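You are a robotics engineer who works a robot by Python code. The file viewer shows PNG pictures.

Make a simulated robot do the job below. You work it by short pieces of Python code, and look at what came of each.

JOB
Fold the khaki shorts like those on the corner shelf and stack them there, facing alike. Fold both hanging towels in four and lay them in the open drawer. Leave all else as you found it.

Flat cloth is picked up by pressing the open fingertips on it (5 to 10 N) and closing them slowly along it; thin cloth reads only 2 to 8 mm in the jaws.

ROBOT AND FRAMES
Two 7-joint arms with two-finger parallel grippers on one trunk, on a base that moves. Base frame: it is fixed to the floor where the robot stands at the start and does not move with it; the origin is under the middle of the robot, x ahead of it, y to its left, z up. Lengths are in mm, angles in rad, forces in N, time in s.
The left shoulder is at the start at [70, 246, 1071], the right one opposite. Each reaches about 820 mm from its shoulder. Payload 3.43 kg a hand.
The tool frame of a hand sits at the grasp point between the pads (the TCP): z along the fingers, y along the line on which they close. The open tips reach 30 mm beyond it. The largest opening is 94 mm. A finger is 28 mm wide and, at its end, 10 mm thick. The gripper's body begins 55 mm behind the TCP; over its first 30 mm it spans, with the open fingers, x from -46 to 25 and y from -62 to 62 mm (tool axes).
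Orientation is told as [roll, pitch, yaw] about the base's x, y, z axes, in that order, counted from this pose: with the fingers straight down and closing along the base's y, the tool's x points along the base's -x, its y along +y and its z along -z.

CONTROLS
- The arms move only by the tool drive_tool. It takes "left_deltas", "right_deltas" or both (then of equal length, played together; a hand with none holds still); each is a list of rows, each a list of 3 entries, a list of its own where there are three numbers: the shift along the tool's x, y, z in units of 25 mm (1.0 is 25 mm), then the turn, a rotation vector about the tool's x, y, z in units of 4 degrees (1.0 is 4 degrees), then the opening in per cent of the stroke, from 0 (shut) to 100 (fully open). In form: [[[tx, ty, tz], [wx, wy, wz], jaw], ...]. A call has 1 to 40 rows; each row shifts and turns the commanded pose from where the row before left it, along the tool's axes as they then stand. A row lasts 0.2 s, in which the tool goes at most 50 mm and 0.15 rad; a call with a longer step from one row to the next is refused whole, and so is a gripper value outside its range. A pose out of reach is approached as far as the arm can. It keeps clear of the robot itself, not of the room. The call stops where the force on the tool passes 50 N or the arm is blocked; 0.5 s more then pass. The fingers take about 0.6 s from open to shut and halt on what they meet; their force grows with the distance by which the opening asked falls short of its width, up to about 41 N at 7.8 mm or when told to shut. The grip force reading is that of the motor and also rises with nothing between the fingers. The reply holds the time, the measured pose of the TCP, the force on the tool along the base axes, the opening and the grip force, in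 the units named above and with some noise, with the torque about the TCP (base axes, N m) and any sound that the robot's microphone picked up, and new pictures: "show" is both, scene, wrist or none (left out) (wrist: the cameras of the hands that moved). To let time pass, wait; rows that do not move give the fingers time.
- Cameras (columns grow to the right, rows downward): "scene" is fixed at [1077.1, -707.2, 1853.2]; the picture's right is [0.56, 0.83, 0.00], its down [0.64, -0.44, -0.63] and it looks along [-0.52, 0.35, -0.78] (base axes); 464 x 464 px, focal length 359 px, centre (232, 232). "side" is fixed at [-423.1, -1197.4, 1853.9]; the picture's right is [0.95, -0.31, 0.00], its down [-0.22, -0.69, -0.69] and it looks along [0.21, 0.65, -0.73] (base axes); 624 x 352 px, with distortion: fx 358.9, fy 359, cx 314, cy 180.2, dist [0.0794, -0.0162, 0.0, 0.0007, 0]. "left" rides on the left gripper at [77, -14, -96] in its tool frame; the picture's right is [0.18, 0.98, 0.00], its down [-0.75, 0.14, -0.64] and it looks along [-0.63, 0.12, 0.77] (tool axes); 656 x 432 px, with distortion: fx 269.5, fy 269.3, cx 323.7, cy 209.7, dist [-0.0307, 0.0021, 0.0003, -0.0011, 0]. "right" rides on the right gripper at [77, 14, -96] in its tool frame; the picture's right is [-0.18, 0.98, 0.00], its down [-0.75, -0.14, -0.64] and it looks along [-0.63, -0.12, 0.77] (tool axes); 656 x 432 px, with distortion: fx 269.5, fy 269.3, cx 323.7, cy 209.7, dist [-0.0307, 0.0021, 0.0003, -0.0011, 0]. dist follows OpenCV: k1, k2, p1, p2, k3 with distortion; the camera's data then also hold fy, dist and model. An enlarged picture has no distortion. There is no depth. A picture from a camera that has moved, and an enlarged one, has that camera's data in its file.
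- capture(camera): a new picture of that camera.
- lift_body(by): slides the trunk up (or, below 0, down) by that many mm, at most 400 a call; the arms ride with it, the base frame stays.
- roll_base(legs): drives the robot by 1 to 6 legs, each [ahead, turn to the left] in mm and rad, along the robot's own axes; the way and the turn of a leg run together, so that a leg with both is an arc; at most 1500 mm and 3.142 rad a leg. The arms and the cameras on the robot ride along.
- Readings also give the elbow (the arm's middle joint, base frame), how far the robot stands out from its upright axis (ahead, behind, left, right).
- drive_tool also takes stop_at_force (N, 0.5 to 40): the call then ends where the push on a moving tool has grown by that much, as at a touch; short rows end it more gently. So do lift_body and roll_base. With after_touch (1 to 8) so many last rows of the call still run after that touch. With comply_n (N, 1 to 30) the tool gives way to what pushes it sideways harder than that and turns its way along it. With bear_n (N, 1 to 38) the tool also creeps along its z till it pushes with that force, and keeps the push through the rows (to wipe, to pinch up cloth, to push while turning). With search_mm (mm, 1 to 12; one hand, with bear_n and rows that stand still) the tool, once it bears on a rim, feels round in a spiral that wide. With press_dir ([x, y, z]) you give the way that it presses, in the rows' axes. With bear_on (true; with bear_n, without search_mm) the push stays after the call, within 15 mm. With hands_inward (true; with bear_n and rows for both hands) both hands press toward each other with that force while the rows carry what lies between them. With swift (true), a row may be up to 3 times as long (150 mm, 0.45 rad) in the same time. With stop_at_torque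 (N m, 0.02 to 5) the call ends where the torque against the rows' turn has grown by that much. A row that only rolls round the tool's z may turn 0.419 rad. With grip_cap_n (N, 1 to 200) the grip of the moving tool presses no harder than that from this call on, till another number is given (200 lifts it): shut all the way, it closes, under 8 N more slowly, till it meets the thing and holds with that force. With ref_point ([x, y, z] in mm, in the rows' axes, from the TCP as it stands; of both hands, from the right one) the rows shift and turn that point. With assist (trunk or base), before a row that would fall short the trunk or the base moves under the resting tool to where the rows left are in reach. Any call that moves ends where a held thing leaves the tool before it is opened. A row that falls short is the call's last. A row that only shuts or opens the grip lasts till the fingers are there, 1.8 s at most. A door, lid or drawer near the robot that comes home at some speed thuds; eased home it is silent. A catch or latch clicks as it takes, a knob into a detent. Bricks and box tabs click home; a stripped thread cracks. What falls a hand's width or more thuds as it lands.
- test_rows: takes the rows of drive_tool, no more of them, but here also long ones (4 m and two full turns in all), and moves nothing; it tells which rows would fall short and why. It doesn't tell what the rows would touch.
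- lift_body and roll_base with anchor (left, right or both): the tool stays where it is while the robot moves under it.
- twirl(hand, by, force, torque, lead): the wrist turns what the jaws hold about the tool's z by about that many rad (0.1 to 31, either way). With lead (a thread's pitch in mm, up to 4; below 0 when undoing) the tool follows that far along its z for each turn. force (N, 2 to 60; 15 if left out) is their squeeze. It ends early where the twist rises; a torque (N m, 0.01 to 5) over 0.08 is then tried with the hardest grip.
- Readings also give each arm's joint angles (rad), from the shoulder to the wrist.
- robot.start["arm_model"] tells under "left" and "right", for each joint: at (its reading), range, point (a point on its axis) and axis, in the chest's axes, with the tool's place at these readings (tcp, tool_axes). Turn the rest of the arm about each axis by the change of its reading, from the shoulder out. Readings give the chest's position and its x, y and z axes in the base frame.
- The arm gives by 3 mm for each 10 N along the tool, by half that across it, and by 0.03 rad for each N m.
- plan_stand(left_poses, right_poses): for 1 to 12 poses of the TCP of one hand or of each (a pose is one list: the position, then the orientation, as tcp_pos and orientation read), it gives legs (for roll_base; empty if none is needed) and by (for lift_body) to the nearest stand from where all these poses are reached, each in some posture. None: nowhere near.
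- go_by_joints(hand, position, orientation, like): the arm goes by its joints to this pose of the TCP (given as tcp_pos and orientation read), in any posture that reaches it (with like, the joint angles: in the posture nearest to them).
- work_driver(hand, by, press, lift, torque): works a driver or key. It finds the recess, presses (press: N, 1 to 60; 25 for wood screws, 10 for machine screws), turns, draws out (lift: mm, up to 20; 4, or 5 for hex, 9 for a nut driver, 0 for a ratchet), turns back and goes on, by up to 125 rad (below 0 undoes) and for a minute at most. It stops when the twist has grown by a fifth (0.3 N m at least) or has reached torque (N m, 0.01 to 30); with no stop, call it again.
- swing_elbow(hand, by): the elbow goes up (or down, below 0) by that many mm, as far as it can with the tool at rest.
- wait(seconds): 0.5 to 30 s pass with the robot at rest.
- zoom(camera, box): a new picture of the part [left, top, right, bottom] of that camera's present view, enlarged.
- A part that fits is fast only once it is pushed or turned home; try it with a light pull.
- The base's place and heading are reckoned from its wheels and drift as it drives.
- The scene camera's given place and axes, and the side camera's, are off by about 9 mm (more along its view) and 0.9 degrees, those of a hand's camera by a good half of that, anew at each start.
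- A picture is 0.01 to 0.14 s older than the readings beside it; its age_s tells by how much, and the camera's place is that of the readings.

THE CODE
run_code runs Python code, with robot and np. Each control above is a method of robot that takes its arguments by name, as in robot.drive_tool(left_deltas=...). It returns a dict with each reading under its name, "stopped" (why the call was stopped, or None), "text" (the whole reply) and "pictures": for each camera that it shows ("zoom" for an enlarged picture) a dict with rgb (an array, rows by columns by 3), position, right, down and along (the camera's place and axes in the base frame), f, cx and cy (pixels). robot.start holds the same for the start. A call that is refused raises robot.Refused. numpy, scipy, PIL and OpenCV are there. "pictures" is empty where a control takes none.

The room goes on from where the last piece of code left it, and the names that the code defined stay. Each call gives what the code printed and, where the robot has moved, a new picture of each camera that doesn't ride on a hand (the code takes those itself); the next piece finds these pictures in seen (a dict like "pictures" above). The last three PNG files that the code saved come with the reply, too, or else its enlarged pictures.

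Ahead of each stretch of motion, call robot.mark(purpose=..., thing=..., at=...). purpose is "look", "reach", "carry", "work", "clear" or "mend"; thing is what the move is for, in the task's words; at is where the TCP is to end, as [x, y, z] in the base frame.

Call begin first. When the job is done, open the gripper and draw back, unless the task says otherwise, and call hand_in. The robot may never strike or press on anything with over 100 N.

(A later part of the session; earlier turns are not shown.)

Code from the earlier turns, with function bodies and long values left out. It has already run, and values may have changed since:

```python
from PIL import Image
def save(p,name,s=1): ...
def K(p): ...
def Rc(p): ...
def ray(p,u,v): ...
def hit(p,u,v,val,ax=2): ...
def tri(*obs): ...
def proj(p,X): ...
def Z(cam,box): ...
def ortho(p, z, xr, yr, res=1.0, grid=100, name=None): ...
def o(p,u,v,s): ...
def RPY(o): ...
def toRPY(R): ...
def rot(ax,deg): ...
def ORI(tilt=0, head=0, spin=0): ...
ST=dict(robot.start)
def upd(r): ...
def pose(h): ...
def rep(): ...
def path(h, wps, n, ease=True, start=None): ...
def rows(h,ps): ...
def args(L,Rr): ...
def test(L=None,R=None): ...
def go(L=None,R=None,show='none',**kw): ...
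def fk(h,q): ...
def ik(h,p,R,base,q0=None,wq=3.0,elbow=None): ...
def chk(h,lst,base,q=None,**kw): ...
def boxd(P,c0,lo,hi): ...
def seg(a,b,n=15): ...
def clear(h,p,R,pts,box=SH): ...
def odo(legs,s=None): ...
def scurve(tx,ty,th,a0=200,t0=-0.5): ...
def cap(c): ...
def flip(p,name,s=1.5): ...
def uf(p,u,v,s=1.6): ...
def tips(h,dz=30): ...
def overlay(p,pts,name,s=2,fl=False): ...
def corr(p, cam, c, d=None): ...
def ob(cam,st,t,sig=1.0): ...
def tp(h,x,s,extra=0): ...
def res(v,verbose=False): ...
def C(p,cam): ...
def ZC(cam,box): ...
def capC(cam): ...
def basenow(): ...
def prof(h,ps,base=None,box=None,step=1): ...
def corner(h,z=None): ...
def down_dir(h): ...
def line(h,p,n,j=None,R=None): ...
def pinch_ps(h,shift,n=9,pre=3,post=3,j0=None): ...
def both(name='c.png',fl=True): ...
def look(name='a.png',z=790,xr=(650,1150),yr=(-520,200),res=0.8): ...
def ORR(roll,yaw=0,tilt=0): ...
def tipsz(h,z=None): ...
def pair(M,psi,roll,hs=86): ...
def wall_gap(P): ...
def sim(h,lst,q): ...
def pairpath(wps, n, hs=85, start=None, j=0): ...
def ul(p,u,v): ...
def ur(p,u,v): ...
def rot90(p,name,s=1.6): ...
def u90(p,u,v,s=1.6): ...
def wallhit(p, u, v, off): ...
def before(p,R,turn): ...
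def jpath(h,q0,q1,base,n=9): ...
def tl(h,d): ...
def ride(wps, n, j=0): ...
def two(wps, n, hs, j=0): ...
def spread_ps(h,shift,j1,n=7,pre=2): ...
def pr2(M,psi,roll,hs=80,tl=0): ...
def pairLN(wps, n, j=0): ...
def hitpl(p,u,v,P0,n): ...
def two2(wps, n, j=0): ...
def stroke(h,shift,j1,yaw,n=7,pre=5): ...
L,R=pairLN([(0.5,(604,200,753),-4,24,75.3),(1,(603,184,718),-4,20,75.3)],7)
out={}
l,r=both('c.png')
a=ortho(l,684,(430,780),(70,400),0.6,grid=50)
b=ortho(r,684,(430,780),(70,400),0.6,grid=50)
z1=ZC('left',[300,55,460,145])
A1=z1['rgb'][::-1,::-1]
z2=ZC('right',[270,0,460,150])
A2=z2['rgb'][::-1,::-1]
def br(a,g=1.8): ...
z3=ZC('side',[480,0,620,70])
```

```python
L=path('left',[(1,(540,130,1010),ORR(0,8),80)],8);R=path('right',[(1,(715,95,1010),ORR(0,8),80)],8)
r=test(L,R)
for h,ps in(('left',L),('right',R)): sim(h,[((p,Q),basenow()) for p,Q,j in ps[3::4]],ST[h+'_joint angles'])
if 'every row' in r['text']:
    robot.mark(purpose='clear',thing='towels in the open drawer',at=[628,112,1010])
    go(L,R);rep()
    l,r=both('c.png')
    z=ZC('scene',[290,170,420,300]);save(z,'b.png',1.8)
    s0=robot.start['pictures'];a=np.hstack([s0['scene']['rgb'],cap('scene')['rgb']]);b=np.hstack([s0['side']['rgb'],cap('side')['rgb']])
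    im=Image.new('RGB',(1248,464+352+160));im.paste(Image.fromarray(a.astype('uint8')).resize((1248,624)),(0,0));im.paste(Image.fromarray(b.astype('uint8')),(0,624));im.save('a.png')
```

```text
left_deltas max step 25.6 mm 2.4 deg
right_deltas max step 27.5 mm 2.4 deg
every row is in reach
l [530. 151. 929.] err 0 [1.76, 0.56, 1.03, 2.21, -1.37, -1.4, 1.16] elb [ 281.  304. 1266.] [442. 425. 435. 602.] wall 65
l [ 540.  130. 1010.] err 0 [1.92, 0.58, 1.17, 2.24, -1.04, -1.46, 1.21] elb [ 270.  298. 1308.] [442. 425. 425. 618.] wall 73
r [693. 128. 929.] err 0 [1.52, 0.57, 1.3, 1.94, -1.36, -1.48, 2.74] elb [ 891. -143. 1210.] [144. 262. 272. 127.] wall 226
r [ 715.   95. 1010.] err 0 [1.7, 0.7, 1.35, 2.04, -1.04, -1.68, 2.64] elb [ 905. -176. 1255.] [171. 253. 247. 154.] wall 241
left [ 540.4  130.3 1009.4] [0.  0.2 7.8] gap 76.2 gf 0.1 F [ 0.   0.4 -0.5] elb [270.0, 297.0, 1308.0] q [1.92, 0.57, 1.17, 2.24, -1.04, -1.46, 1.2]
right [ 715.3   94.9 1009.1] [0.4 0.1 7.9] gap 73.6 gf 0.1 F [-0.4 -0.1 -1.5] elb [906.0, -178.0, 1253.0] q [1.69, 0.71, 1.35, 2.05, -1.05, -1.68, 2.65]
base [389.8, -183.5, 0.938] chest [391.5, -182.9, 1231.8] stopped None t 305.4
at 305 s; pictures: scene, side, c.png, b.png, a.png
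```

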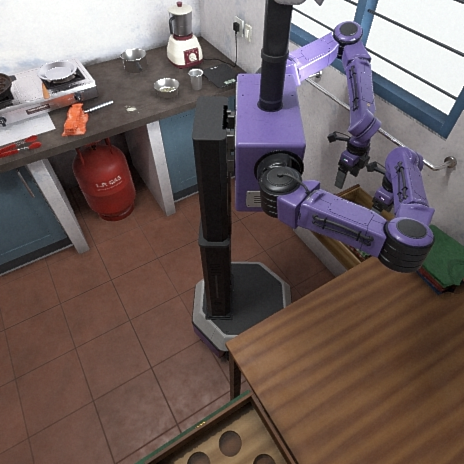

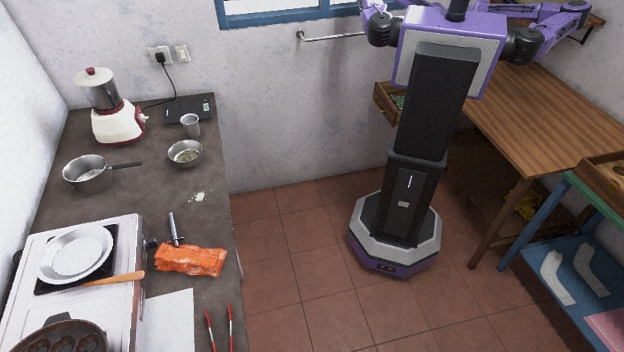

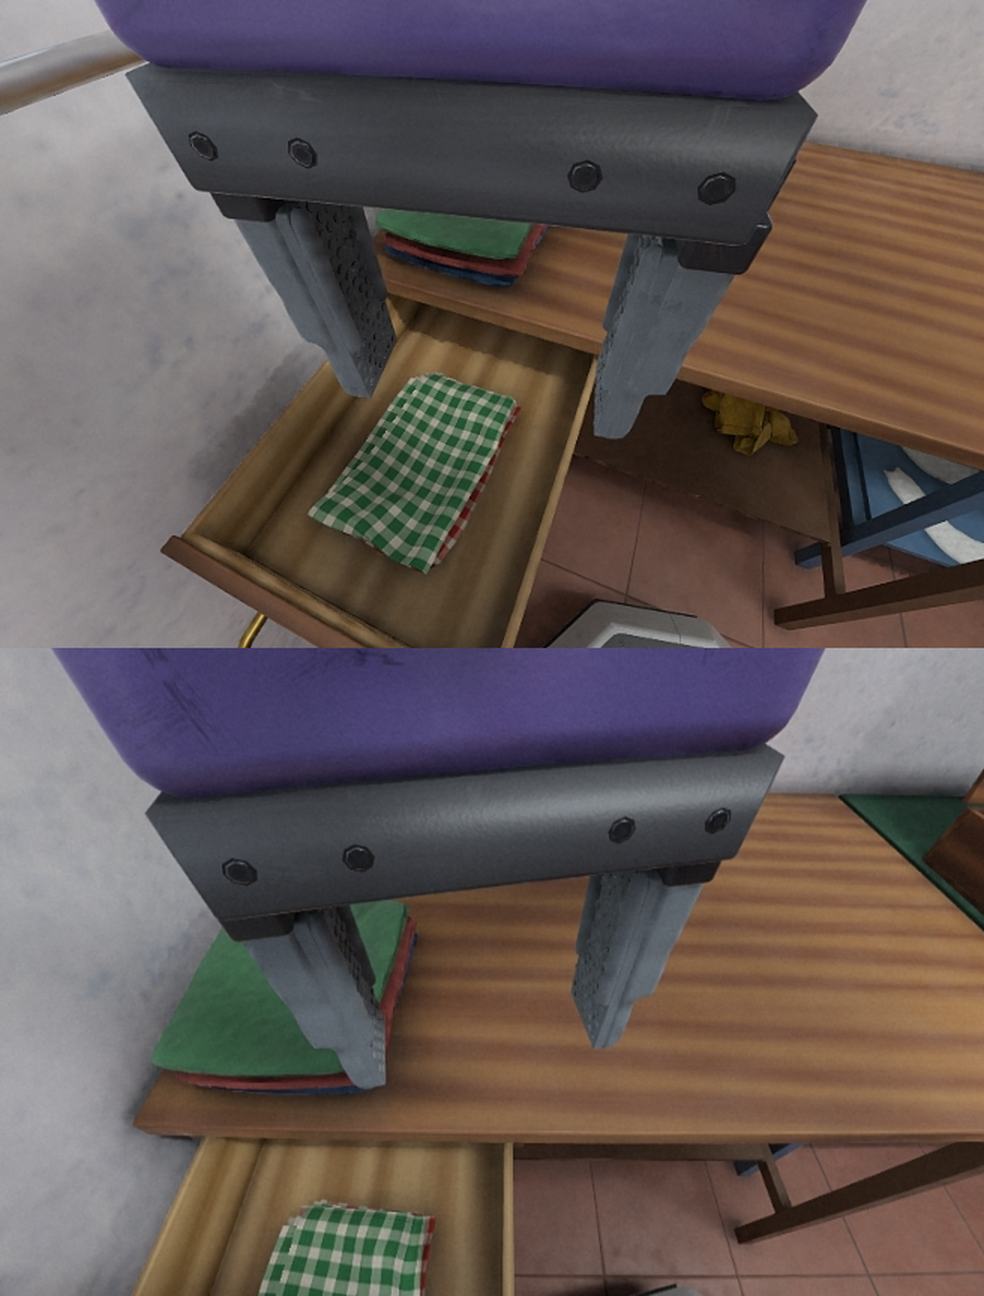

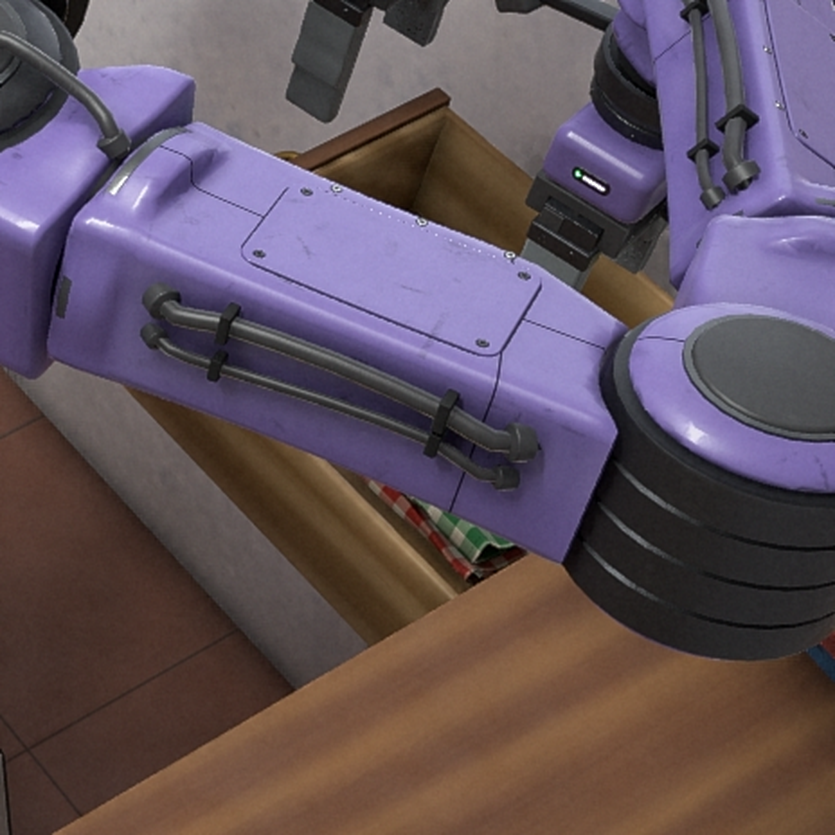

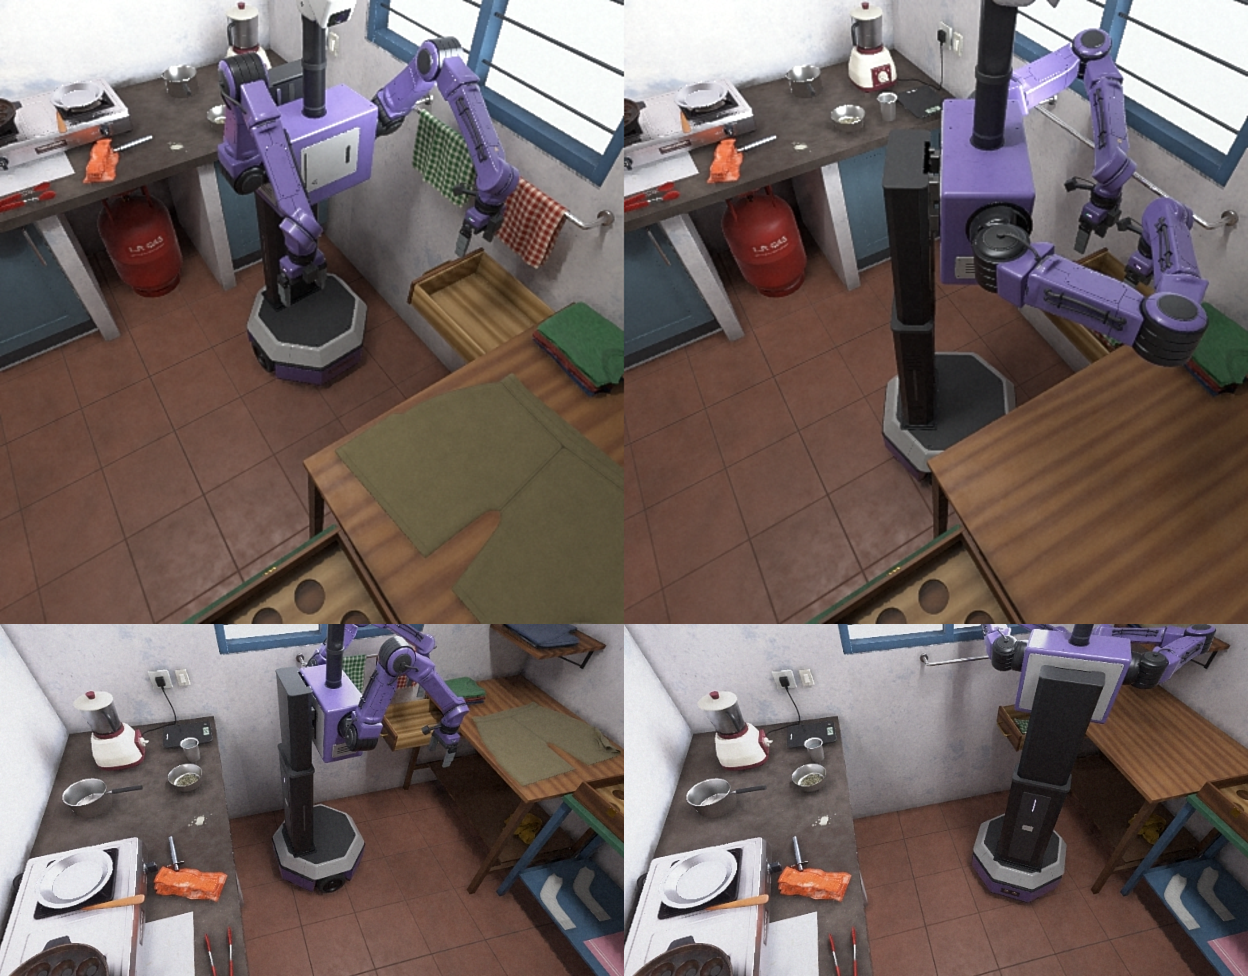

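Request:
hand_in()

```text
Handed in.
```

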